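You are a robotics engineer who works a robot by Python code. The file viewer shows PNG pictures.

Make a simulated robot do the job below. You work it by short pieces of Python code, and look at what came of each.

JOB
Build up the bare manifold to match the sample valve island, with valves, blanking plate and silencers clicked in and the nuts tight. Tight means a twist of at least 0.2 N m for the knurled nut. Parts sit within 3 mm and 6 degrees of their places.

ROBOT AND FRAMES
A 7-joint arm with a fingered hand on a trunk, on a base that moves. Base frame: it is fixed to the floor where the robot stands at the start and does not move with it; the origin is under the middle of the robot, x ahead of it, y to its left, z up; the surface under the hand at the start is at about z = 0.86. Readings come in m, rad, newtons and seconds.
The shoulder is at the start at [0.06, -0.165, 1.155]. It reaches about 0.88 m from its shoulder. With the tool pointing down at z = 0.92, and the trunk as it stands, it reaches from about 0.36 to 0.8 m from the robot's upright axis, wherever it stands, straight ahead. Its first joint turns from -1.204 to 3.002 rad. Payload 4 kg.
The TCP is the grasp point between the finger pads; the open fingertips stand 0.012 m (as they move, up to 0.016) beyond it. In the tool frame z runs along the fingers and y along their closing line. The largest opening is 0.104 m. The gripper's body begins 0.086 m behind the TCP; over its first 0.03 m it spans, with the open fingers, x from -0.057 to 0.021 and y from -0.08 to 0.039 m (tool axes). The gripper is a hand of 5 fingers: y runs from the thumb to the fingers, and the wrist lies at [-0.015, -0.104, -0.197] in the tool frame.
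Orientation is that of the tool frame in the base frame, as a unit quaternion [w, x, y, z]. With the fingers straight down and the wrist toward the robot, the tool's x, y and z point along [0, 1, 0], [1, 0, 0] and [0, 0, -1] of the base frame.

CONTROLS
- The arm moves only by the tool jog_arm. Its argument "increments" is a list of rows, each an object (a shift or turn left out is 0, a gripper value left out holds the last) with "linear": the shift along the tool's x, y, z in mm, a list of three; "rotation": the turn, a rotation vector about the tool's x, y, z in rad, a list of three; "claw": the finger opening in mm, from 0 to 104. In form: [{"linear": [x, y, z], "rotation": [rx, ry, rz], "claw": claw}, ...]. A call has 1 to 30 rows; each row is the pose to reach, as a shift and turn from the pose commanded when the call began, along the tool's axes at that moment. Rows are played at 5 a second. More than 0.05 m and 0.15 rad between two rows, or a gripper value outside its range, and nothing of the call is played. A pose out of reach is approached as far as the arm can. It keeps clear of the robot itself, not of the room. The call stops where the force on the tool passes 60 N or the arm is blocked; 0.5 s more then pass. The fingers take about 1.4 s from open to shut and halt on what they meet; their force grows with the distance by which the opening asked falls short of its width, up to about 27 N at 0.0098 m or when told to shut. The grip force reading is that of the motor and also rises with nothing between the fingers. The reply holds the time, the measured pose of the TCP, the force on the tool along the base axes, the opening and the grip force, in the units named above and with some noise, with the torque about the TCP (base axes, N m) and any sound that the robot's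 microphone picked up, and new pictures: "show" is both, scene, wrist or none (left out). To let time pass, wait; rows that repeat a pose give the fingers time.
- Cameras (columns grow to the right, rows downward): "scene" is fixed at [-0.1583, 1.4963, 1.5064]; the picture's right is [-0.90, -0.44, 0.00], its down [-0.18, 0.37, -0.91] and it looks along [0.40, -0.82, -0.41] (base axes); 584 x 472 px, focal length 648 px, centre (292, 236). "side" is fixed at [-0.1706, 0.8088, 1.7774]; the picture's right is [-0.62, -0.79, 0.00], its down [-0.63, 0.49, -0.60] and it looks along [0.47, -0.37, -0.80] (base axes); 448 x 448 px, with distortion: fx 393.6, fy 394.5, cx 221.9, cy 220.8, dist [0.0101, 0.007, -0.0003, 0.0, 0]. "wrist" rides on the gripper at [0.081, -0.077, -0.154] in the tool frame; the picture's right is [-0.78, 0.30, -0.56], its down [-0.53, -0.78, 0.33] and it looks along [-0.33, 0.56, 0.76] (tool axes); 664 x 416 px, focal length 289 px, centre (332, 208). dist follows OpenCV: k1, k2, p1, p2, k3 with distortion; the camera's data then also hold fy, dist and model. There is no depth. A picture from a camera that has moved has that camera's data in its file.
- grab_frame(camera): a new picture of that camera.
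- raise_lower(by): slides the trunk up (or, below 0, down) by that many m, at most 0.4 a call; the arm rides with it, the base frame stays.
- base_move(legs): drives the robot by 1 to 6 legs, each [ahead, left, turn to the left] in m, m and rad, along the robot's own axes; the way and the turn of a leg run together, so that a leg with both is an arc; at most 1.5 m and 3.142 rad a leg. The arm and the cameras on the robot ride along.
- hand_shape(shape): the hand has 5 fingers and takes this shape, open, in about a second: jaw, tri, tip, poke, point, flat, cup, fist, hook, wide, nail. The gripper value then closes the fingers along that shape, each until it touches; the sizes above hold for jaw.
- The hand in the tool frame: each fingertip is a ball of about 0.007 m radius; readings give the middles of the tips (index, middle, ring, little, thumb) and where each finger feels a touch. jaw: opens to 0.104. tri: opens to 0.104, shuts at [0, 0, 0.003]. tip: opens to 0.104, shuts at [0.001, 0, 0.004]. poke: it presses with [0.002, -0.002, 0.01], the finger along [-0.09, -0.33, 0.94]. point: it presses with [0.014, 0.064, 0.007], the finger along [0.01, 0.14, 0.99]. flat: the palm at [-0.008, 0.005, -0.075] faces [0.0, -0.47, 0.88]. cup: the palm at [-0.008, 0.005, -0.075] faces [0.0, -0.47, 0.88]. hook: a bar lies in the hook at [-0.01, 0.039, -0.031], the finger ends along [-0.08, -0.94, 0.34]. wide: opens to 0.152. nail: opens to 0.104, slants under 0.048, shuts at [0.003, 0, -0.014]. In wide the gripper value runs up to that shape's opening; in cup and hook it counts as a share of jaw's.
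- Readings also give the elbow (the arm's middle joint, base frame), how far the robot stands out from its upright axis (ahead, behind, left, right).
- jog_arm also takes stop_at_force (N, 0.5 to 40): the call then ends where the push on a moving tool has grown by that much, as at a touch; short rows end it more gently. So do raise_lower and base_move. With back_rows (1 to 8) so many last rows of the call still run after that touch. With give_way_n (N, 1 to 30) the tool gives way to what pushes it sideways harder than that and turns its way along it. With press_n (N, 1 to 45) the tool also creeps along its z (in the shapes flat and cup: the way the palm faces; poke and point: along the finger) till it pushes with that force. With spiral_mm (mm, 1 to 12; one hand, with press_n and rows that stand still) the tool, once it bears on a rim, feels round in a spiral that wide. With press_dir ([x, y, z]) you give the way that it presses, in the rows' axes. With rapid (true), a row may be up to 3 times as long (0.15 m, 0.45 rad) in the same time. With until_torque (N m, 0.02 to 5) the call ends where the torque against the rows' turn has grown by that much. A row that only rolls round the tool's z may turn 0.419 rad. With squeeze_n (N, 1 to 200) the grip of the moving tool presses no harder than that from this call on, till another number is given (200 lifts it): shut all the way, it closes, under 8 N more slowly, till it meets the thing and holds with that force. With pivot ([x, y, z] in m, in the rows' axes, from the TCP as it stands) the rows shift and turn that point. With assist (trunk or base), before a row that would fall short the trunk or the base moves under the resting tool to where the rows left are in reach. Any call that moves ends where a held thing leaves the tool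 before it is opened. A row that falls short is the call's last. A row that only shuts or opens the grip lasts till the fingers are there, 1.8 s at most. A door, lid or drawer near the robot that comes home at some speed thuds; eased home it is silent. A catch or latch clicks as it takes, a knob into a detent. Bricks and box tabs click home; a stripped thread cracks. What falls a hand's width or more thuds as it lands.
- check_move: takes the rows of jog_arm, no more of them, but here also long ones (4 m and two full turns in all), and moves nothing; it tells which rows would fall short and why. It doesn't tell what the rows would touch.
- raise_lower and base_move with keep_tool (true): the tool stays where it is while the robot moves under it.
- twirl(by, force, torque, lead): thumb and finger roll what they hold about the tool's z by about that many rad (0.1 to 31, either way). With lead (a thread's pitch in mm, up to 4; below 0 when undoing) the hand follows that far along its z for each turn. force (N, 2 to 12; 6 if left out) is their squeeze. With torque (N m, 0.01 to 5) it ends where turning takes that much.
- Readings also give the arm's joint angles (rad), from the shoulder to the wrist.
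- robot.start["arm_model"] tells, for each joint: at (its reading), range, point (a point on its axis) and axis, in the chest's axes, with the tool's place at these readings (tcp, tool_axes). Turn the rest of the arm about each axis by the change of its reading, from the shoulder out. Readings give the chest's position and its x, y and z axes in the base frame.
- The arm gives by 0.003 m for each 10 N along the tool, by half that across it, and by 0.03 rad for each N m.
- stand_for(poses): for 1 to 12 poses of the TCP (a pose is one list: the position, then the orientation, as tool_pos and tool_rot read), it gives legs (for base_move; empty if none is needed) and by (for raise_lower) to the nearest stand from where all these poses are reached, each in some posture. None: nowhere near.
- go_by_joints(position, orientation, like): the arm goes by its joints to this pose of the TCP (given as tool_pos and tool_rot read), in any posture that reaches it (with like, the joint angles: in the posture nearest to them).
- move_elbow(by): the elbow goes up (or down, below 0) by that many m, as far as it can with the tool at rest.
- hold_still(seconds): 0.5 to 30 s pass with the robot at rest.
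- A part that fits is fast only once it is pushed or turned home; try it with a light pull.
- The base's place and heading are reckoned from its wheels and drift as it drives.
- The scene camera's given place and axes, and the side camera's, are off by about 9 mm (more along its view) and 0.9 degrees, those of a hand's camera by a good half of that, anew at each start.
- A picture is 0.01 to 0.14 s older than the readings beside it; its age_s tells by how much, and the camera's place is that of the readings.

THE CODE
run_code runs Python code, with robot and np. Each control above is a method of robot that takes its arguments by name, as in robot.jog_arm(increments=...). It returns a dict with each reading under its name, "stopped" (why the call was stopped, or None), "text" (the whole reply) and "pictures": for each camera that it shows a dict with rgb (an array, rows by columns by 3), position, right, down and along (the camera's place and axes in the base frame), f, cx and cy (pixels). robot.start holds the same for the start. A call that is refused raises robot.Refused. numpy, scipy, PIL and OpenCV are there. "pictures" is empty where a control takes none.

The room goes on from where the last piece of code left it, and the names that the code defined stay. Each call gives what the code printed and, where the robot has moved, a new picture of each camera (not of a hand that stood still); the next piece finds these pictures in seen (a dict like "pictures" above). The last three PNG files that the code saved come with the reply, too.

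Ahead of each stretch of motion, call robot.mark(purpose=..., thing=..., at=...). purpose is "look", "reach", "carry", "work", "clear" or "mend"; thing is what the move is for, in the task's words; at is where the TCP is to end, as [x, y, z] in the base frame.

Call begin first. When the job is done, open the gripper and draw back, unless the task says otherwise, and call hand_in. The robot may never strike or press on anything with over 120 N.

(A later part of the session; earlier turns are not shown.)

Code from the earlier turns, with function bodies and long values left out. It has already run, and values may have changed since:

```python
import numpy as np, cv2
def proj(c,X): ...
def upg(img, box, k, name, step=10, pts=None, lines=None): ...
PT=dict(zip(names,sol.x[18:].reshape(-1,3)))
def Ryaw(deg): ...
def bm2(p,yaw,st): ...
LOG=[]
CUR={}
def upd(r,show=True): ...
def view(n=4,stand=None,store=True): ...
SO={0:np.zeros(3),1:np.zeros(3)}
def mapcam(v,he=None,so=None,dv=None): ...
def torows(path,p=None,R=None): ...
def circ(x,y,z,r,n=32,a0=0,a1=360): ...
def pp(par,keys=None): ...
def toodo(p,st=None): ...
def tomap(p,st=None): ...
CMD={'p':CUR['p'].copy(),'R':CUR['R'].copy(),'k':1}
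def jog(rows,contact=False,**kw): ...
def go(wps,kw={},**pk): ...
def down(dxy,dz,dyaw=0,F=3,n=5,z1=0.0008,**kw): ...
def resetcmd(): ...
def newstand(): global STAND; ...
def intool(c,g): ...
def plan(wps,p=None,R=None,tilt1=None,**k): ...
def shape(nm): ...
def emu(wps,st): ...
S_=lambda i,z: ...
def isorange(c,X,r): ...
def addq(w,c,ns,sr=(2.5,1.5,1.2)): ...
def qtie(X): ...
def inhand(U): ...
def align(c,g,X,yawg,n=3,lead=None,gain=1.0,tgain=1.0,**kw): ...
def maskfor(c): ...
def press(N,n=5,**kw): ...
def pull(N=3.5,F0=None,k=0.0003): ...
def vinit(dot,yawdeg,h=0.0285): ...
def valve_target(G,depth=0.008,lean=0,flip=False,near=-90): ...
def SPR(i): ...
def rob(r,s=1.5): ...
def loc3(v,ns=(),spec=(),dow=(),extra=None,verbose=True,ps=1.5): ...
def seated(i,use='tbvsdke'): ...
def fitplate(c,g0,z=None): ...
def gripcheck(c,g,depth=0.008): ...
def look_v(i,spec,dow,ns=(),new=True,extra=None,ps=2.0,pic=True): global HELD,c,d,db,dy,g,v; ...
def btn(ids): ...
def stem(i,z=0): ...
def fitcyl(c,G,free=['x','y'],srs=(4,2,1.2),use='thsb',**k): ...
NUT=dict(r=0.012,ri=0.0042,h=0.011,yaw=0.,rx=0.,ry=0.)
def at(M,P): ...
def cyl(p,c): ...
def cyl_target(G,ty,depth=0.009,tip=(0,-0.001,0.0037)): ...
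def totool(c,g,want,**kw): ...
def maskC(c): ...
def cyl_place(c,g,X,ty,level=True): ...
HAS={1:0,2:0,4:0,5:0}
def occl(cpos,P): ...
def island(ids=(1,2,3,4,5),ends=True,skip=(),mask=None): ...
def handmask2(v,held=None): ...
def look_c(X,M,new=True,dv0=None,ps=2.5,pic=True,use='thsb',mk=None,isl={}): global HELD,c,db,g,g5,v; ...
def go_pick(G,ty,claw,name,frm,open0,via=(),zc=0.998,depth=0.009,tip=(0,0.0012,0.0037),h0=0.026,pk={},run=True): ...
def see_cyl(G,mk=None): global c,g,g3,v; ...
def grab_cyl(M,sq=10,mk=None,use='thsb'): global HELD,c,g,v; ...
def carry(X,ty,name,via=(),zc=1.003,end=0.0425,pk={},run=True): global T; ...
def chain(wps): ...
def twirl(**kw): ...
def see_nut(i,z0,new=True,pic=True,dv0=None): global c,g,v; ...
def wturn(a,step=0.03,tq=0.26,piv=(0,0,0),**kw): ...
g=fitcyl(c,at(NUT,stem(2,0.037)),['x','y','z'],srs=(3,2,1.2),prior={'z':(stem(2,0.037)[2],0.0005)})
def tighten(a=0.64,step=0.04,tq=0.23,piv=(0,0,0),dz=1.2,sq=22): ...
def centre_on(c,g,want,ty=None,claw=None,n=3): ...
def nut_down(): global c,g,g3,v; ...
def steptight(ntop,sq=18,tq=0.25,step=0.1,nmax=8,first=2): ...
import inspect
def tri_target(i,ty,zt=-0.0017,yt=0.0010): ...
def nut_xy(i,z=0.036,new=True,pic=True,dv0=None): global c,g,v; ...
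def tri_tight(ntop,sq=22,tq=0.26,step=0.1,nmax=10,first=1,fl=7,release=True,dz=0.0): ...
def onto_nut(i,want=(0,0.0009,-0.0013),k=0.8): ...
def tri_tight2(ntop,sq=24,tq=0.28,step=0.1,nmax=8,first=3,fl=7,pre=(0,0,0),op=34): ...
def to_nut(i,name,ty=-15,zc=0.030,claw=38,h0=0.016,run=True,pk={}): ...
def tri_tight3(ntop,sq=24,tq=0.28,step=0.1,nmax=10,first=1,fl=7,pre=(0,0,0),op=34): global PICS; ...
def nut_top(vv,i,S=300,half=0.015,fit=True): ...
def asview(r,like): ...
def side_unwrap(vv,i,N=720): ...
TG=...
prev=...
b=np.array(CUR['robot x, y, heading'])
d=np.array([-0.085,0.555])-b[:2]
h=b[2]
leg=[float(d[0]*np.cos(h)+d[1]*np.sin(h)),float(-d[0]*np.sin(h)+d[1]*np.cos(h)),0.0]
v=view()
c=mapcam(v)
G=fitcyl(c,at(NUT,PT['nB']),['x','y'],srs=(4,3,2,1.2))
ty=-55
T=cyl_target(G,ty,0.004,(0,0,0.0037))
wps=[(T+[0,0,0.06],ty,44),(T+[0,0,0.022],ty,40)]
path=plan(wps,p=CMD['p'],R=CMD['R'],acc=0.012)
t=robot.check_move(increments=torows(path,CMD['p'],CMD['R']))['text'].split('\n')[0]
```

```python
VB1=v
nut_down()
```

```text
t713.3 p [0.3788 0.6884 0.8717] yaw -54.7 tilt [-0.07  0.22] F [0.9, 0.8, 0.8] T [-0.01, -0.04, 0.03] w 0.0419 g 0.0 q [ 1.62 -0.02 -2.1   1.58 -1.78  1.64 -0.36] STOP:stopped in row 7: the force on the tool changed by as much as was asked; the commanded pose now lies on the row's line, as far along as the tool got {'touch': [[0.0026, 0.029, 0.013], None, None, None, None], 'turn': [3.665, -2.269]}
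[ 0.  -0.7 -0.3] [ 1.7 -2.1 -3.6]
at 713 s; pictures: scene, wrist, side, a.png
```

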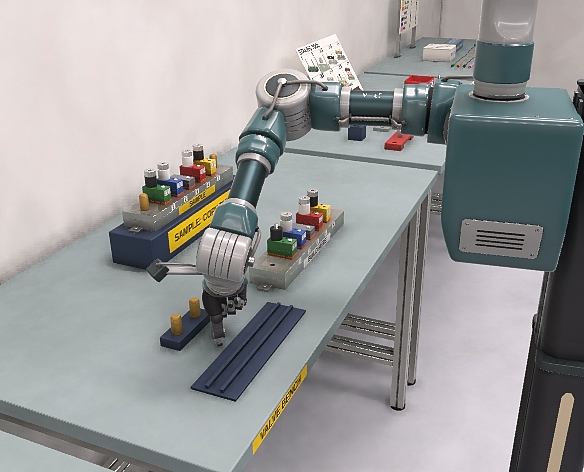

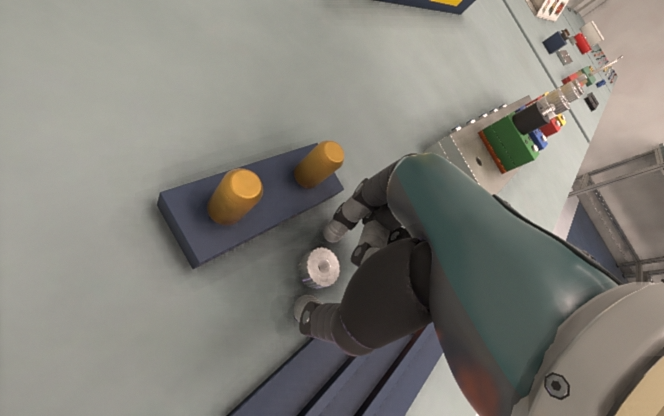

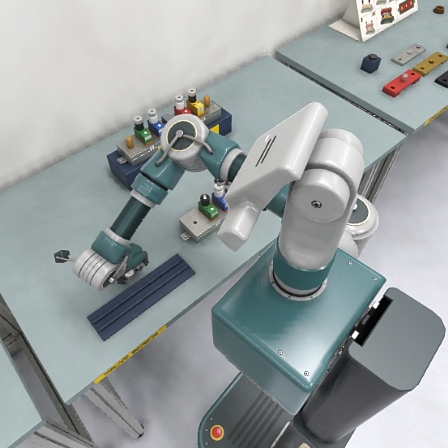

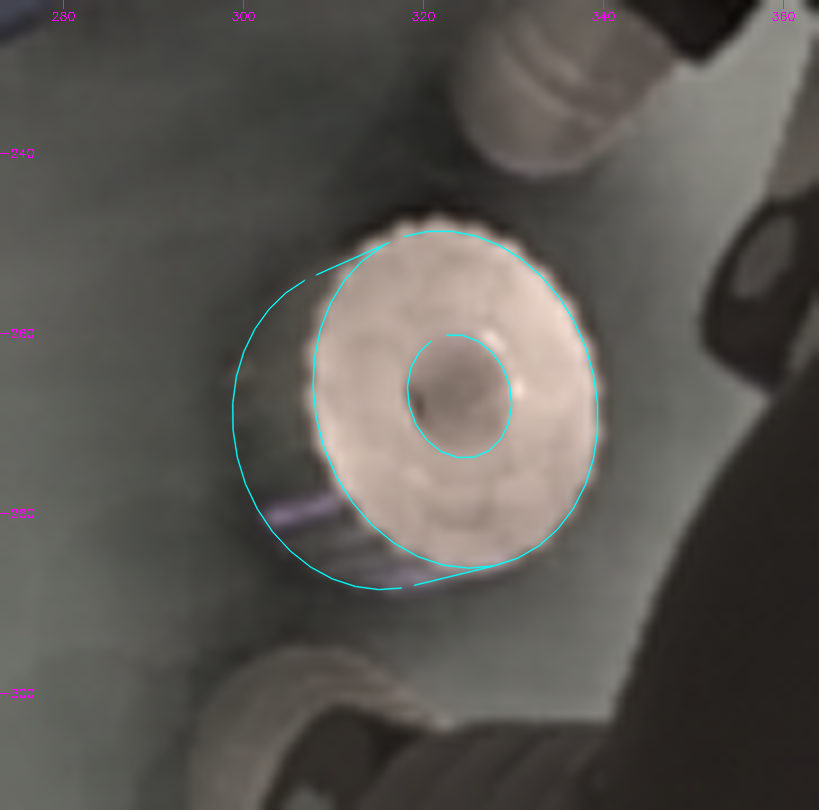

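```python
VB2=v
grab_cyl(NUT,sq=7)
carry(stem(1,0.0345),-30,"",run=False,zc=0.995,end=0.009)
```

```text
t715.4 p [0.3789 0.6882 0.8719] yaw -54.7 tilt [-0.07  0.22] F [0.1, 0.7, 1.4] T [-0.03, 0.0, 0.01] w 0.0208 g 6.9 q [ 1.62 -0.02 -2.1   1.58 -1.78  1.64 -0.36]  {'mean force': [0.41, -0.25, 1.42], 'touch': [[0.0007, 0.0133, 0.0057], None, None, None, [0.0, -0.0127, 0.0029]], 'turn': [3.665, -2.269]}
   tips [[0.0002, 0.0157, 0.0039], [-0.0086, -0.0038, -0.0524], [-0.0253, -0.0067, -0.0606], [-0.0364, -0.0076, -0.0677], [-0.0006, -0.0173, 0.0029]]
{'x': 378.41, 'y': 683.21, 'z': 872.48} rms 0.55 n 60 {'x': 0.07, 'y': 0.08}
in tool [ 0.4  0.  -0.1]
{'rx': 1.16, 'ry': 1.49, 'x': 378.81, 'y': 685.46, 'z': 875.83} rms 0.31 n 61 {'x': 0.11, 'y': 0.49, 'z': 0.75, 'rx': 0.78, 'ry': 0.75}
14 every row is in reach
[0.379 0.688 0.88 ] -54.7
[0.379 0.688 0.898] -54.7
[0.379 0.682 0.927] -54.3
[0.381 0.665 0.959] -53.3
[0.383 0.642 0.985] -51.6
[0.385 0.607 0.991] -48.3
[0.388 0.572 0.992] -44.8
[0.391 0.536 0.992] -41.3
[0.394 0.5   0.993] -37.8
[0.397 0.465 0.994] -34.4
[0.399 0.434 0.995] -31.4
[0.4   0.42  0.982] -30.0
[0.4   0.42  0.969] -30.0
[0.4   0.42  0.964] -30.0
at 715 s; pictures: scene, wrist, side, b.png
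```

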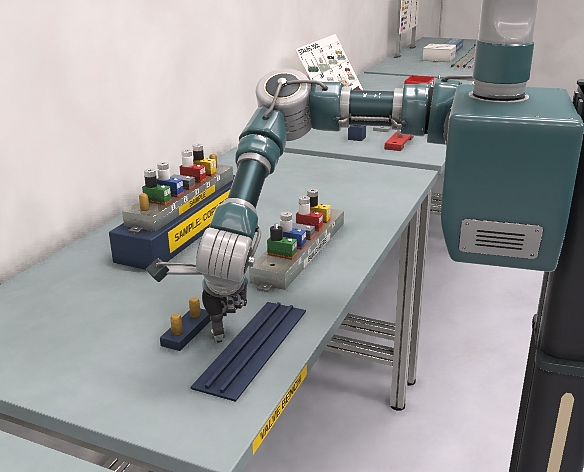

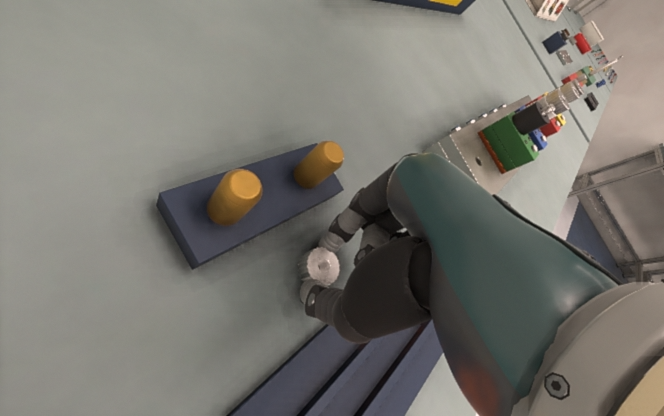

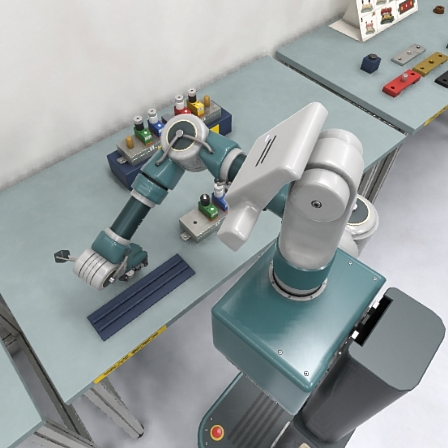

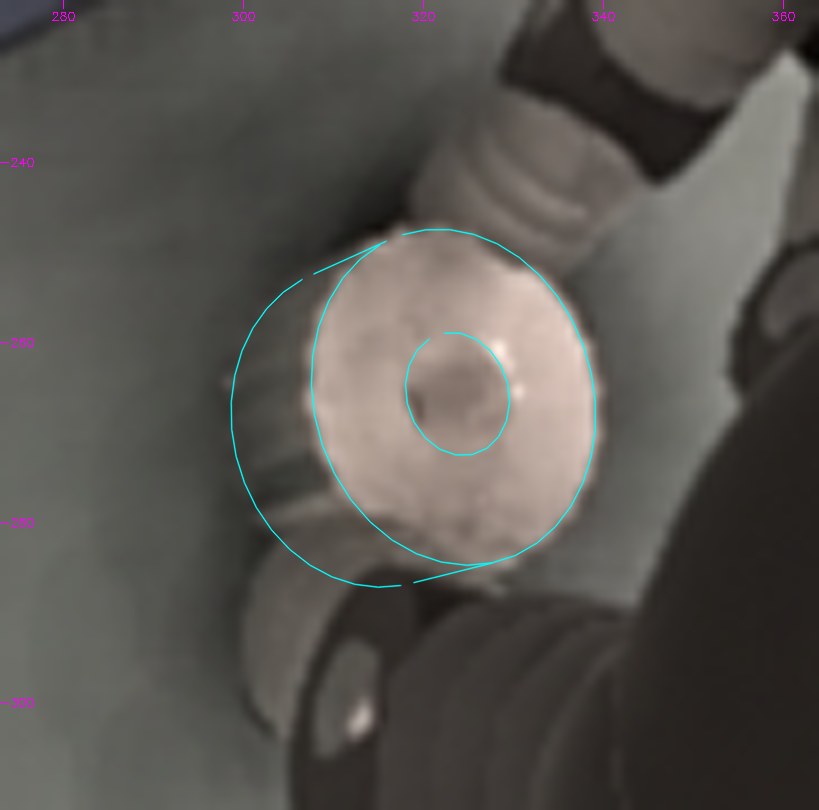

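```python
r=carry(stem(1,0.052),-30,"last knurled nut to the green valve (station 1)",zc=0.995,end=0.011)
if r: look_c(stem(1,0.0345),NUT,dv0=np.zeros(6))
```

```text
14 every row is in reach
t718.6 p [0.398  0.4198 0.9815] yaw -30.5 tilt [-0.26 -0.01] F [0.7, -0.3, -1.1] T [-0.03, 0.01, -0.03] w 0.0207 g 6.8 q [ 1.94  1.   -2.16  2.31 -2.19  1.53 -1.05]  {'touch': [[0.0002, 0.0114, 0.004], None, None, None, [0.0002, -0.012, 0.0034]], 'turn': [4.712, -1.222]}
   err mm [-2.2  0.1 -0.4]
   loc [] pt rms 0.00 edges 123 med 0.40 dv [ 1.9  0.3 -1.3 -9.1  3.1  2. ]
   pred top [-0.64  0.98 16.82] bottom [-0.7   0.82  4.82] axis [0.3 0.8] in tool [ 0.4  0.  -0.1] rms 0.00
   fit3 top [-0.52  1.13 16.99] bottom [-0.58  0.97  4.99] axis [0.3 0.8] in tool [ 0.5  0.1 -0.3] rms 0.52
   fit5 top [-0.71  1.52 17.74] bottom [-0.63  1.91  5.75] axis [-0.4 -1.9] in tool [ 0.8 -0.3 -1.1] rms 0.36
at 719 s; pictures: scene, wrist, side, a.png
```

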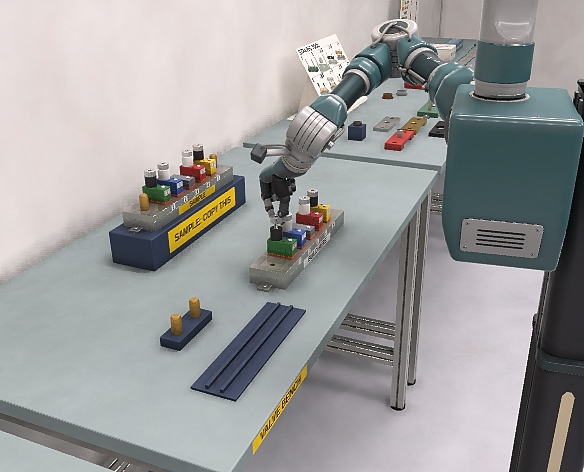

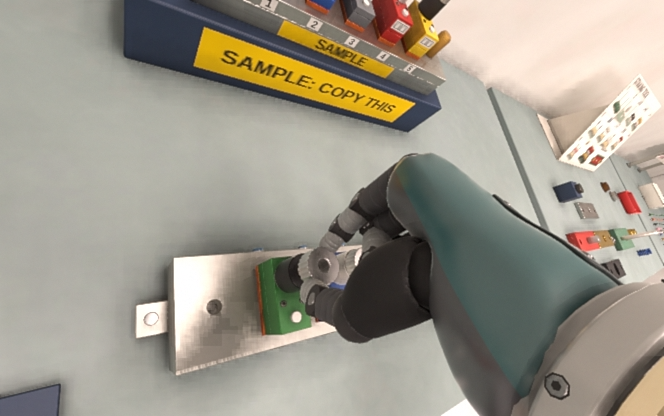

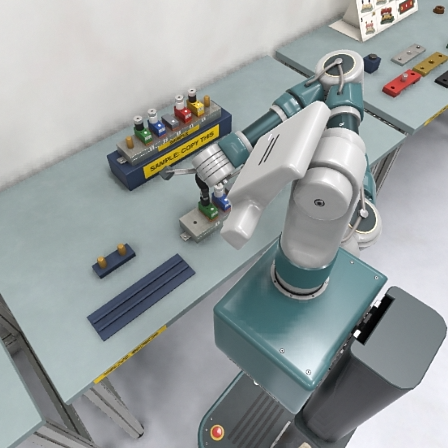

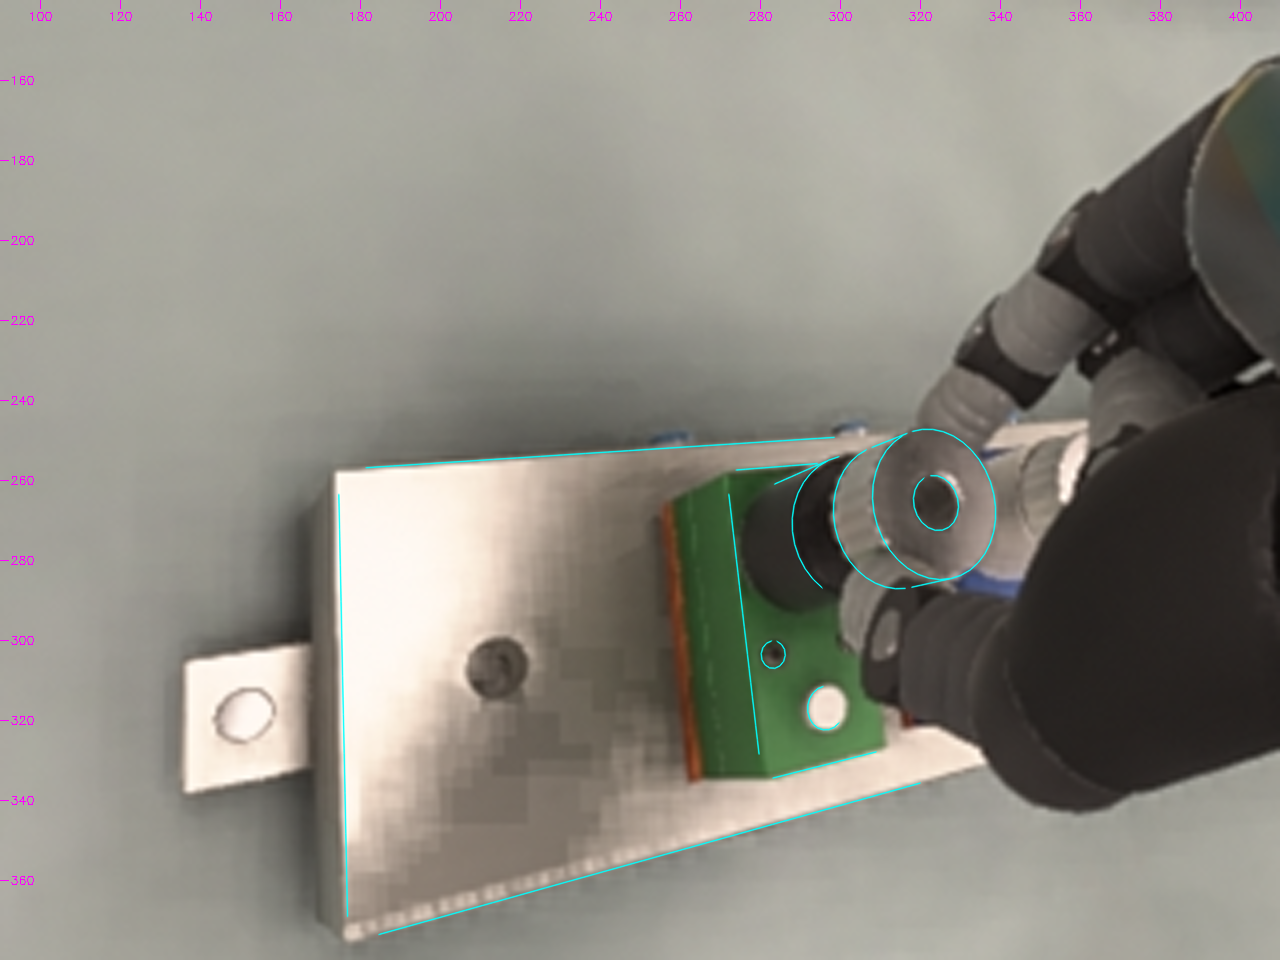

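```python
r=down([0.0004,-0.0008],0.015,F=2,n=9,z1=0.0014)
look_c(stem(1,0.0345),NUT)
```

```text
t720.4 p [0.3978 0.418  0.9773] yaw -30.7 tilt [-0.26 -0.01] F [0.6, 0.4, 0.2] T [0.01, -0.03, 0.01] w 0.0208 g 6.9 q [ 1.93  1.   -2.17  2.31 -2.21  1.53 -1.04] STOP:stopped in row 6: the force on the tool changed by as much as was asked; the commanded pose now lies on the row's line, as far along as the tool got {'touch': [[-0.0006, 0.0122, 0.0038], None, None, None, [0.0005, -0.0117, 0.0024]], 'turn': [4.712, -1.222]}
   asked [  0.4  -0.8 -15. ] moved [-0.2 -1.8 -4.2]
   loc [] pt rms 0.00 edges 117 med 0.42 dv [ 0.7  2.3 -0.7 -8.9  0.9 -0.1]
   pred top [-1.47 -0.98 11.08] bottom [-1.51 -1.11 -0.92] axis [0.1 0.6] in tool [ 0.4  0.  -0.1] rms 0.00
   fit3 top [-1.48 -0.65 11.23] bottom [-1.51 -0.79 -0.77] axis [0.1 0.6] in tool [ 0.6 -0.1 -0.3] rms 0.65
   fit5 top [-1.95  0.48 13.59] bottom [-1.01  1.5   1.67] axis [-4.5 -4.9] in tool [ 1.4 -1.1 -2.7] rms 0.38
at 720 s; pictures: scene, wrist, side, a.png
```

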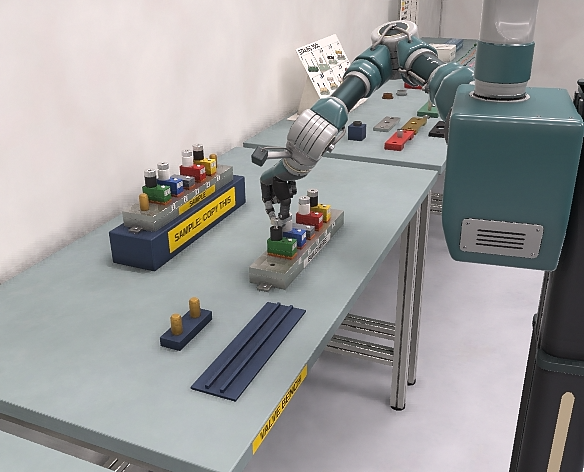

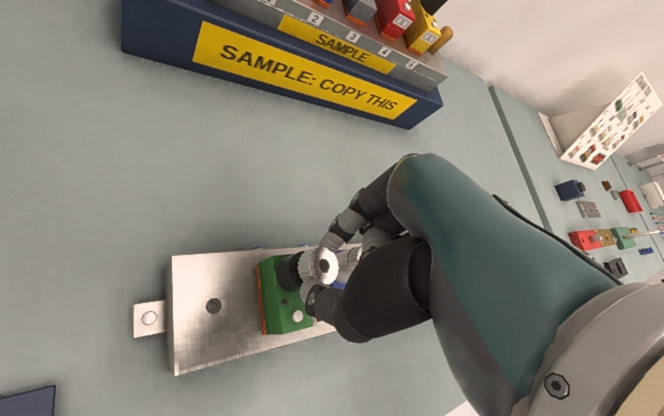

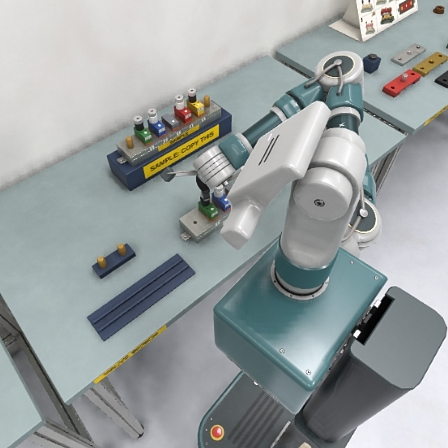

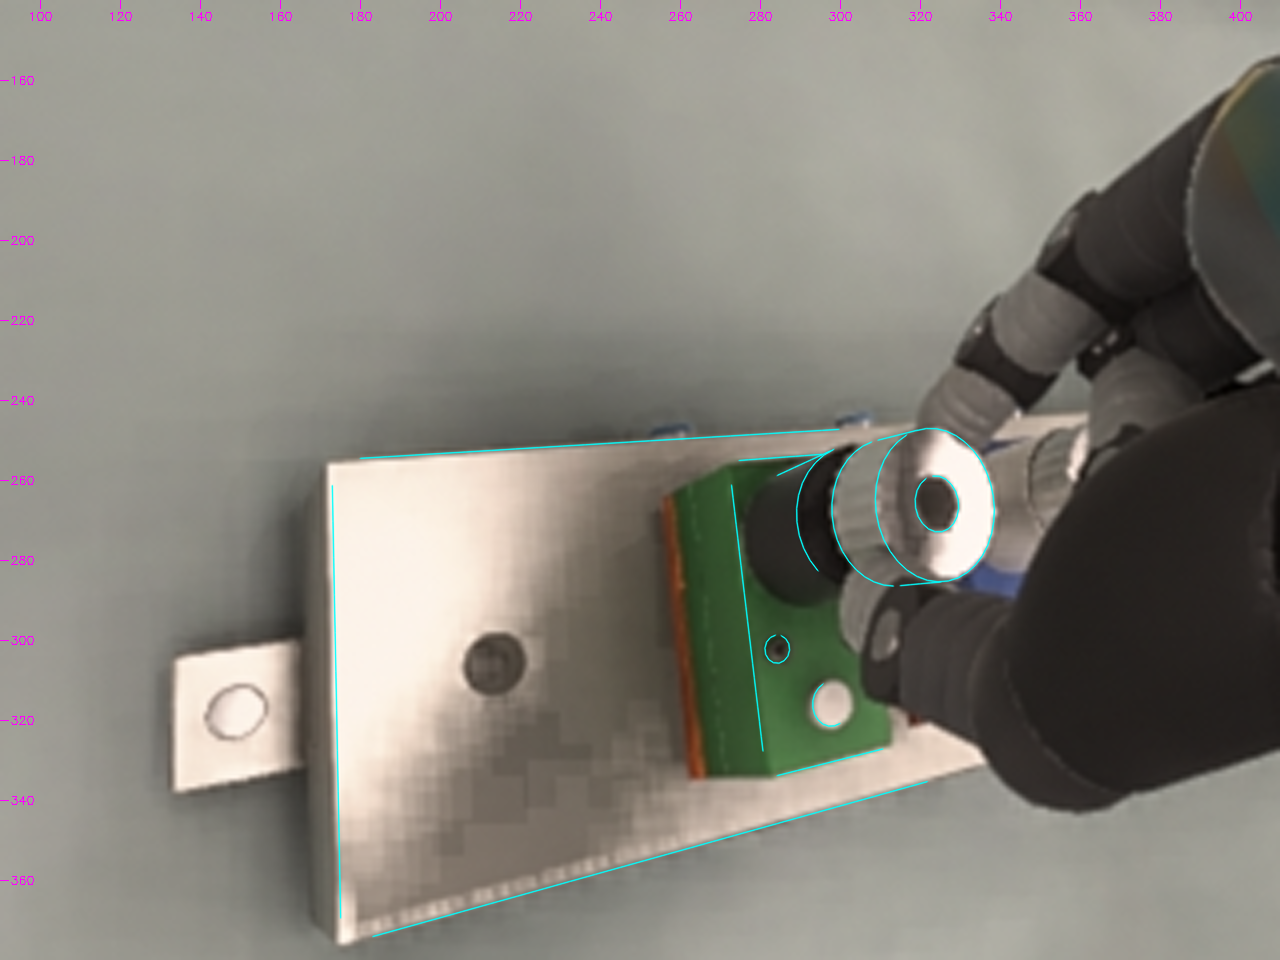

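```python
R=CUR['R'];a=CUR['p'].copy()
rows=[{'linear':[float(x) for x in R.T@np.array(d)]} for d in [(0.6,0.2,0.6),(1.1,0.3,0.5),(1.1,0.3,-0.8),(1.1,0.3,-2.2),(1.1,0.3,-3.6),(1.1,0.3,-5),(1.1,0.3,-6.4),(1.1,0.3,-7.8)]]
r=jog(rows,stop_at_force=2.0);print(np.round((CUR['p']-a)*1000,1))
look_c(stem(1,0.0345),NUT)
```

```text
t722.3 p [0.3987 0.4183 0.9727] yaw -30.7 tilt [-0.2  -0.11] F [-1.0, 0.4, 0.2] T [0.0, 0.01, 0.0] w 0.0207 g 7.0 q [ 1.92  0.99 -2.17  2.31 -2.22  1.52 -1.04] STOP:stopped in row 7: the force on the tool changed by as much as was asked; the commanded pose now lies on the row's line, as far along as the tool got {'touch': [[0.0007, 0.0125, 0.0042], None, None, None, [0.0013, -0.0119, 0.003]], 'turn': [4.712, -1.222]}
[ 0.9  0.3 -4.6]
   loc [] pt rms 0.00 edges 110 med 0.42 dv [ 0.3  0.2 -0.8 -8.7  1.  -0.3]
   pred top [-0.25  0.14  7.58] bottom [-0.29  0.01 -4.42] axis [0.2 0.6] in tool [ 0.4  0.  -0.1] rms 0.00
   fit3 top [-0.41  1.49  8.49] bottom [-0.44  1.36 -3.51] axis [0.2 0.6] in tool [ 1.4 -0.8 -1. ] rms 0.43
   fit5 top [-0.54  2.1   9.78] bottom [-0.49  2.62 -2.21] axis [-0.2 -2.5] in tool [ 1.9 -1.2 -2.3] rms 0.33
at 722 s; pictures: scene, wrist, side, a.png
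```

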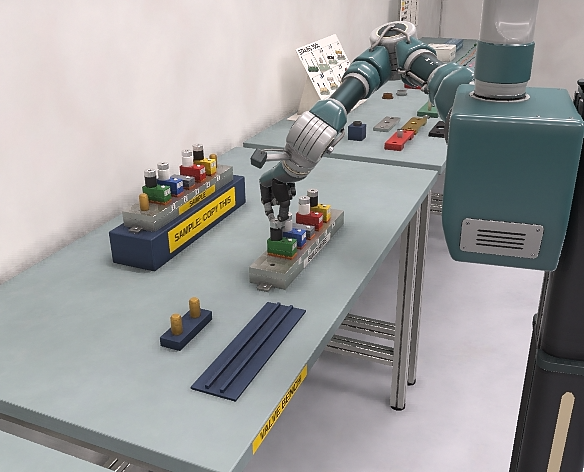

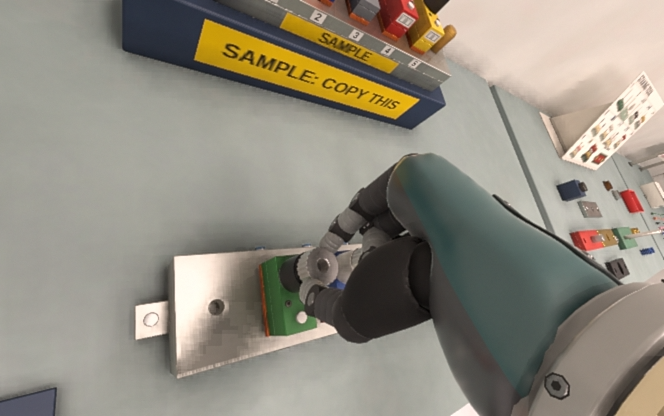

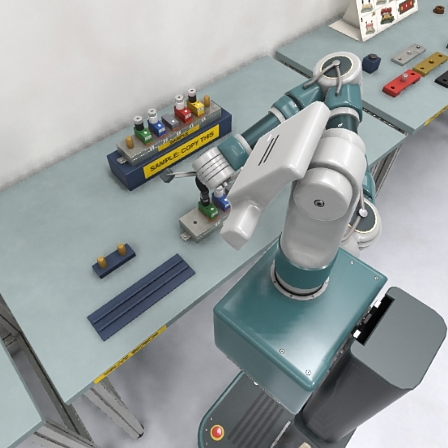

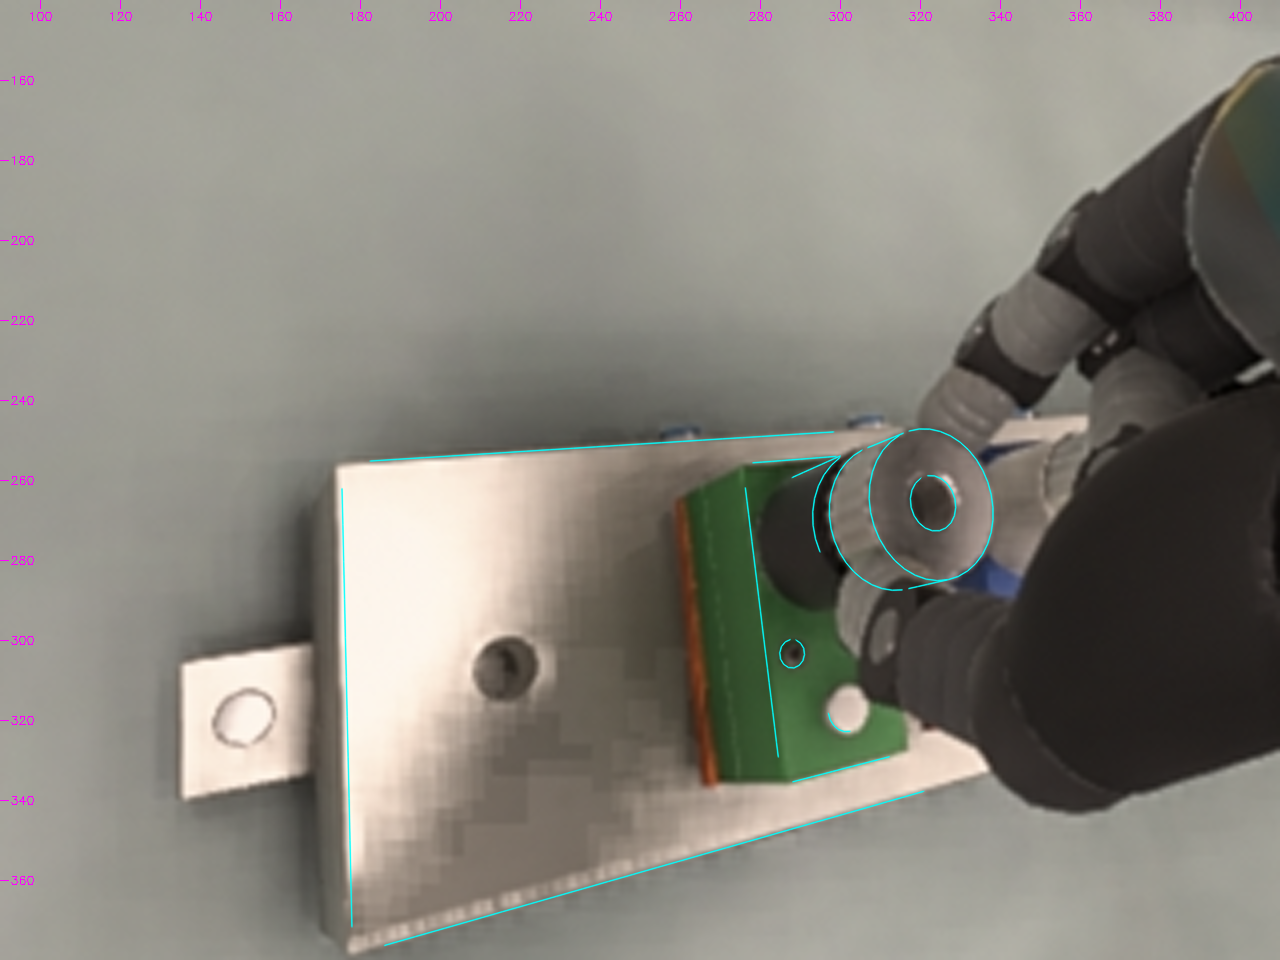

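```python
see_nut(1,0.041,new=False,pic=False)
HAS[1]=2
robot.mark(purpose="work",thing="knurled nut on the green valve (station 1)",at=[float(x) for x in CUR['p']-[0,0,0.005]])
r=twirl(by=6.0,force=6,lead=2.2)
see_nut(1,0.0395)
```

```text
loc [] pt rms 0.00 edges 91 med 0.41 dv [ 0.4  0.  -0.6 -6.2  2.7 -0.5]
   nut top above valve 41.32 (rms 0.54) free [-0.31  1.38 43.34] in tool [0.5 0.1 0.8]
t740.9 p [0.4001 0.4191 0.9706] yaw -30.7 tilt [-0.36 -0.07] F [0.6, -0.2, -1.0] T [0.0, 0.01, 0.03] w 0.0294 g 0.1 q [ 1.92  0.99 -2.17  2.31 -2.22  1.52 -1.04]  {'fingers rolled': 5.952, 'strokes': 9}
    ['fingertips: [[0.0049, 0.02, 0.0035], [-0.0087, -0.0029, -0.051], [-0.0251, -0.0063, -0.059], [-0.0362, -0.0073, -0.0654], [-0.0051, -0.0206, 0.0027]]', 'fingers rolled: 5.952', 'strokes: 9']
   loc [] pt rms 0.00 edges 86 med 0.44 dv [ 1.2  0.9 -0.5 -5.9  3.7 -0.2]
   nut top above valve 39.45 (rms 0.61) free [-0.06  1.11 41.17] in tool [ 1.1 -0.8  0.5]
at 741 s; pictures: scene, wrist, side, a.png
```

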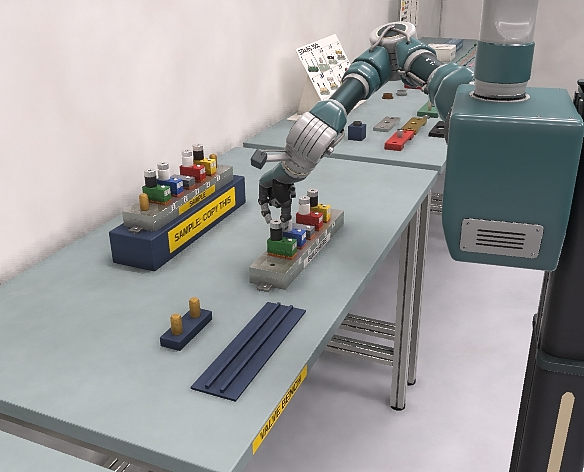

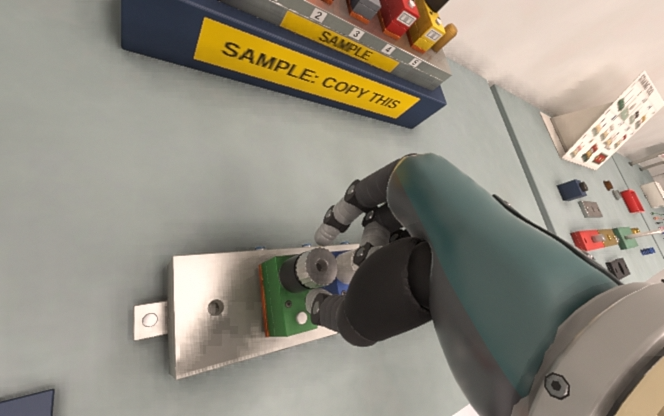

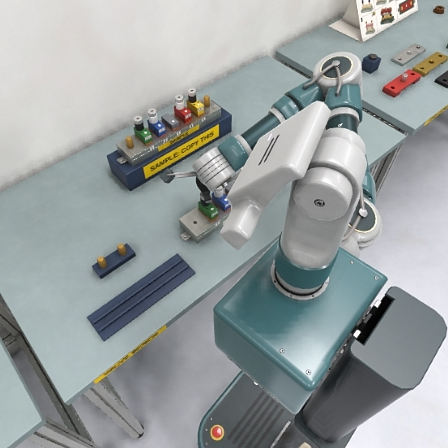

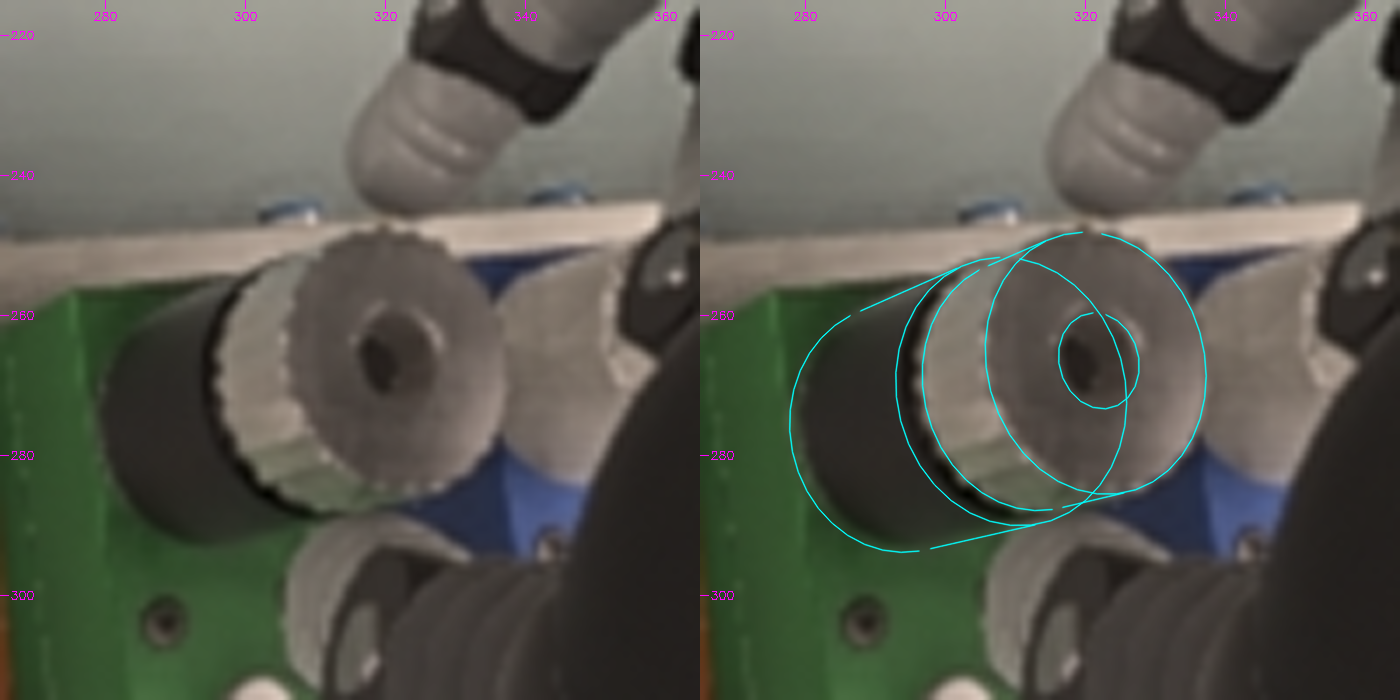

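```python
r=twirl(by=13.8,force=6,lead=2.1)
see_nut(1,0.036)
```

```text
t781.1 p [0.3986 0.419  0.9664] yaw -30.4 tilt [-0.26 -0.01] F [-0.2, 0.3, -0.1] T [-0.01, 0.0, 0.0] w 0.0257 g 0.1 q [ 1.91  0.99 -2.18  2.3  -2.24  1.52 -1.03] STOP:it turns too hard, or the strokes slip, at about 0.15 N m {'mean force': [-0.15, -0.03, 0.33], 'fingers rolled': 13.334, 'strokes': 19}
    ['mean force: [-0.15, -0.03, 0.33]', 'fingertips: [[-0.0007, 0.0196, 0.0039], [-0.0087, -0.0029, -0.051], [-0.0238, -0.0072, -0.0577], [-0.0362, -0.0073, -0.0654], [-0.001, -0.0231, 0.0029]]', 'fingers rolled: 13.334', 'strokes: 19', 'stopped: it turns too hard, or the strokes slip, at about 0.15 N m']
   loc [] pt rms 0.00 edges 82 med 0.41 dv [ 0.9  1.2  0.5 -5.2  3.8  0.1]
   nut top above valve 36.66 (rms 0.45) free [-0.16  0.74 37.74] in tool [ 0.6 -0.4 -0.6]
at 781 s; pictures: scene, wrist, side, a.png
```

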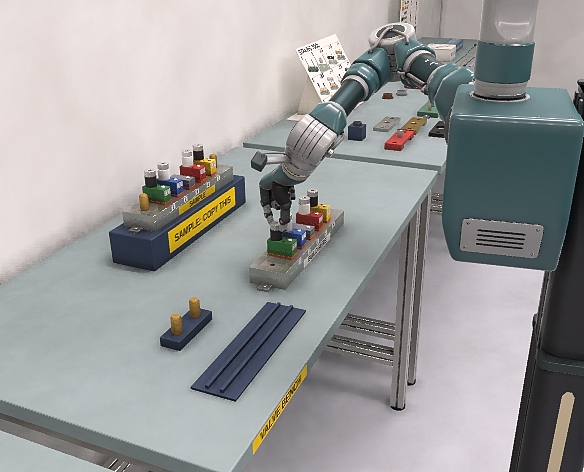

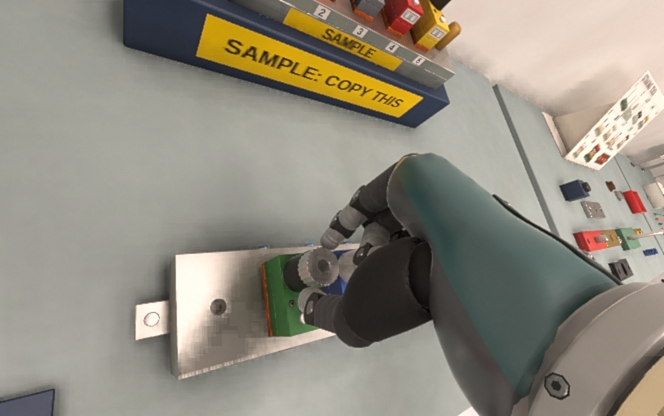

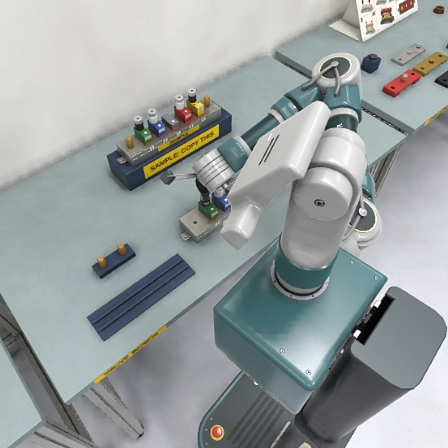

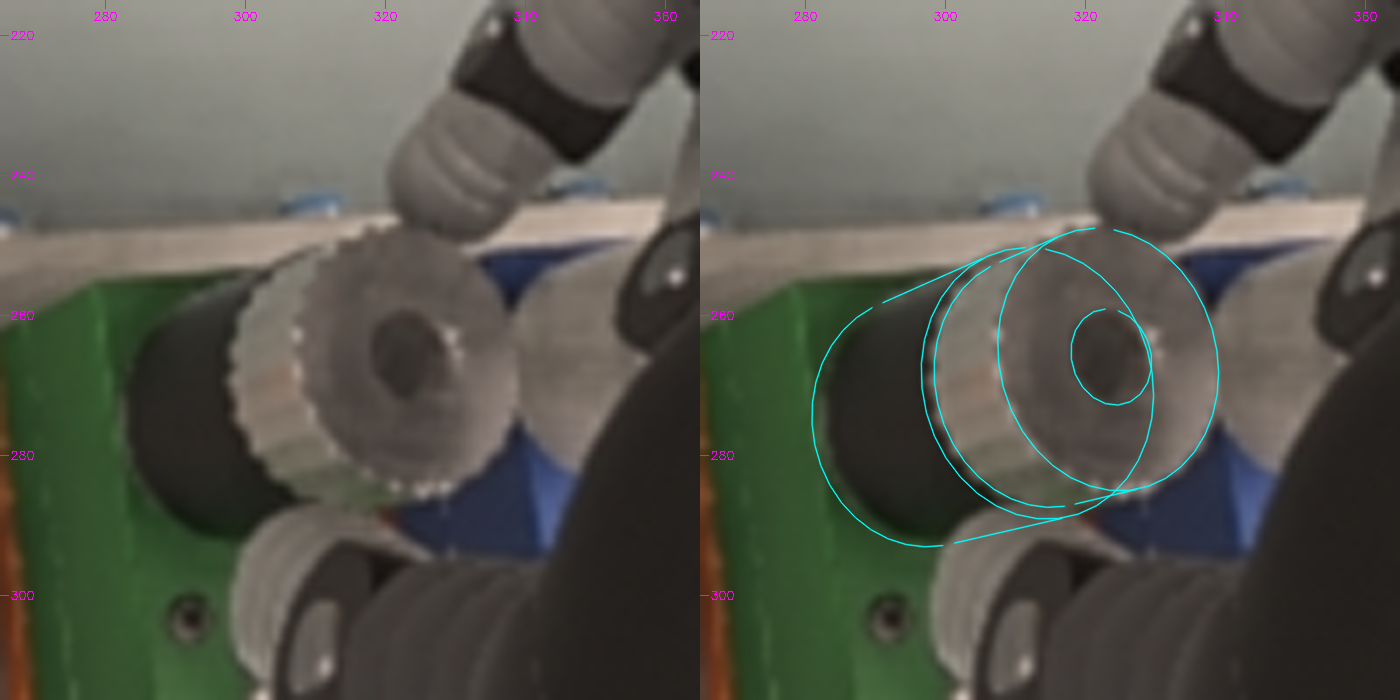

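```python
o=intool(c,g)[0];N1=CUR['p']+CUR['R']@o
print(N1,toodo(stem(1,0.036)))
robot.mark(purpose="reach",thing="knurled nut on the green valve (three-finger grip to tighten it)",at=[float(x) for x in N1])
resetcmd()
R=CUR['R']
rows=[{'linear':[0,0,0],'claw':38}]+[{'linear':[float(x) for x in R.T@[0,0,z]],'claw':cl} for z,cl in((4,40),(14,44),(26,52),(32,60))]
r=jog(rows)
r=shape('tri')
ty=-25
T=N1-Ryaw(ty)@np.array([0,0.0010,-0.0017])
r=go([(T+[0,0,0.03],ty,60),(T+[0,0,0.018],ty,42)])
print(CUR['fingertips'])
nut_xy(1)
```

```text
[0.3986 0.4197 0.967 ] [0.4005 0.42   0.966 ]
t783.1 p [0.3985 0.4181 0.998 ] yaw -30.4 tilt [-0.26 -0.01] F [-0.2, 0.2, 0.1] T [0.01, -0.01, -0.02] w 0.0607 g 0.0 q [ 1.97  1.02 -2.13  2.32 -2.15  1.56 -1.09]  {'turn': [4.712, -1.222]}
t784.0 p [0.3985 0.4182 0.9978] yaw -30.4 tilt [-0.26 -0.01] F [0.8, 1.0, -0.7] T [0.03, 0.02, 0.05] w 0.0932 g 0.0 q [ 1.97  1.01 -2.13  2.32 -2.15  1.56 -1.09]  
   tips [[0.0085, 0.0577, 0.0026], [-0.0091, 0.0568, 0.0044], [-0.0251, -0.0072, -0.0564], [-0.0358, -0.0081, -0.0618], [-0.0003, -0.0583, 0.0023]]
t785.3 p [0.3984 0.4195 0.9826] yaw -24.7 tilt [0.1  0.06] F [0.2, -0.3, 0.1] T [-0.01, -0.02, 0.02] w 0.0519 g 2.8 q [ 1.94  1.04 -2.16  2.34 -2.24  1.49 -1.15]  {'turn': [4.712, -1.222]}
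   err mm [ 0.7 -0.6 -0.7]
[[0.0089, 0.0314, 0.0049], [-0.0091, 0.0313, 0.0038], [-0.0251, -0.0072, -0.0564], [-0.0358, -0.0081, -0.0618], [-0.0005, -0.0338, 0.0028]]
   loc [] pt rms 0.00 edges 96 med 0.43 dv [ 1.4  1.7 -1.4 -5.9  1.3 -2.4]
   nut off stem axis [ 0.05  0.34 36.  ] rms 0.31 | z only 35.58 rms 0.39 in tool [ 1.3  1.6 16.6]
at 786 s; pictures: scene, wrist, side, a.png
```

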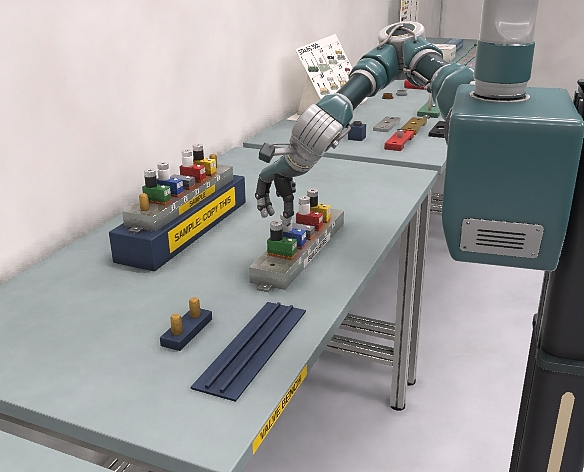

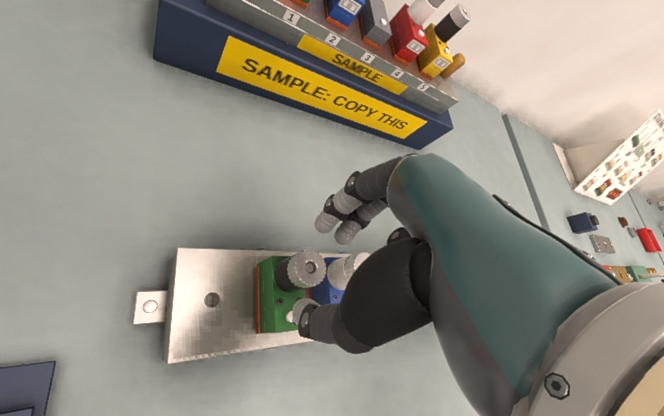

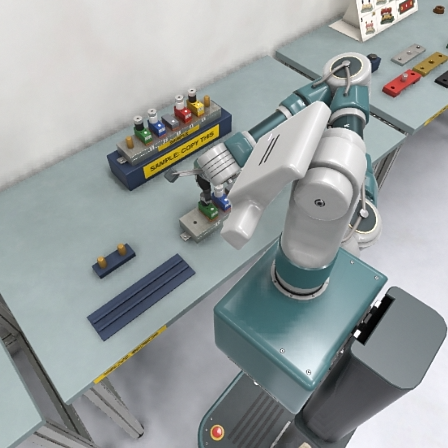

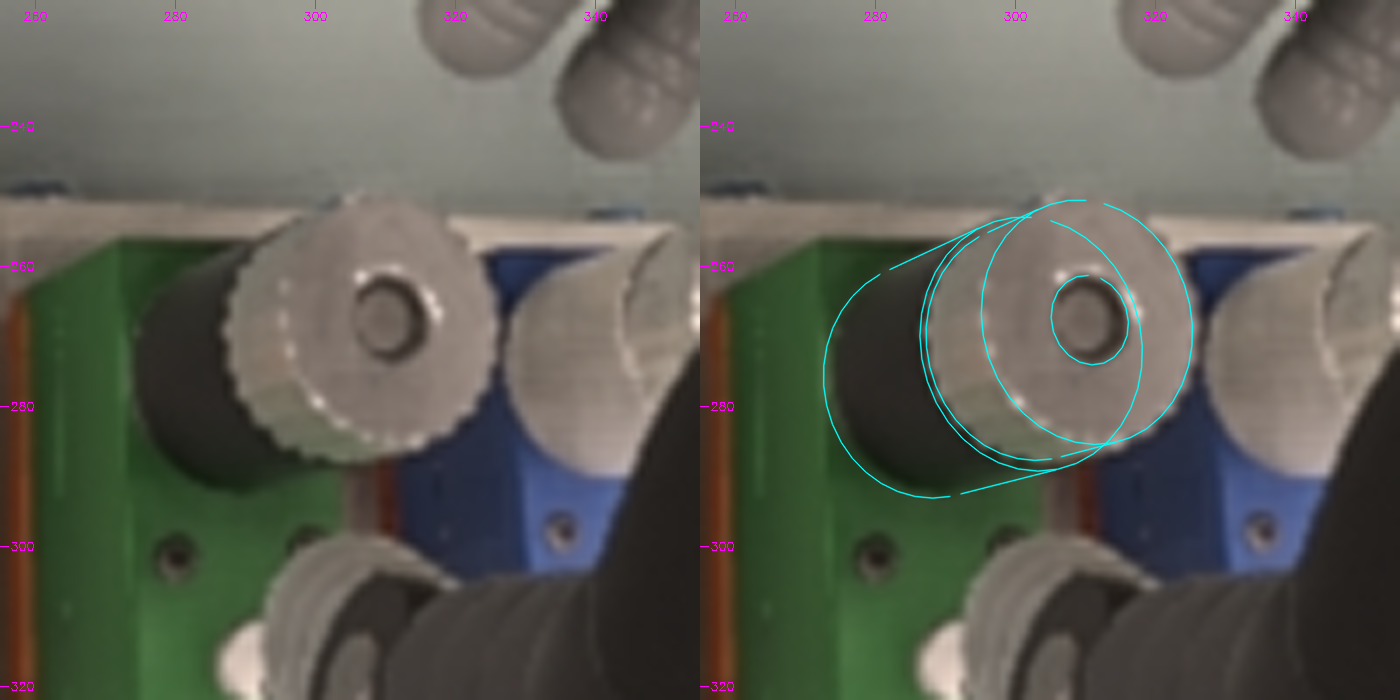

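```python
onto_nut(1,want=(0.3,0.0009,-0.0018) if False else (0.0003,0.0009,-0.0018))
```

```text
t787.3 p [0.3989 0.4202 0.9659] yaw -24.7 tilt [0.1  0.06] F [0.3, -0.1, -0.2] T [-0.01, 0.01, -0.04] w 0.037 g 0.1 q [ 1.9   1.03 -2.17  2.32 -2.29  1.47 -1.12]  {'turn': [4.712, -1.222]}
[[0.0091, 0.025, 0.0047], [-0.0089, 0.0247, 0.0039], [-0.0246, -0.0073, -0.0552], [-0.0372, -0.0081, -0.0617], [-0.001, -0.0261, 0.003]]
   loc [] pt rms 0.00 edges 77 med 0.43 dv [ 1.3  0.6 -0.8 -6.   1.8 -0.6]
   nut off stem axis [ 0.29 -0.35 36.  ] rms 0.50 | z only 36.52 rms 0.48 in tool [-0.9  0.6 -1.6]
at 787 s; pictures: scene, wrist, side, a.png
```

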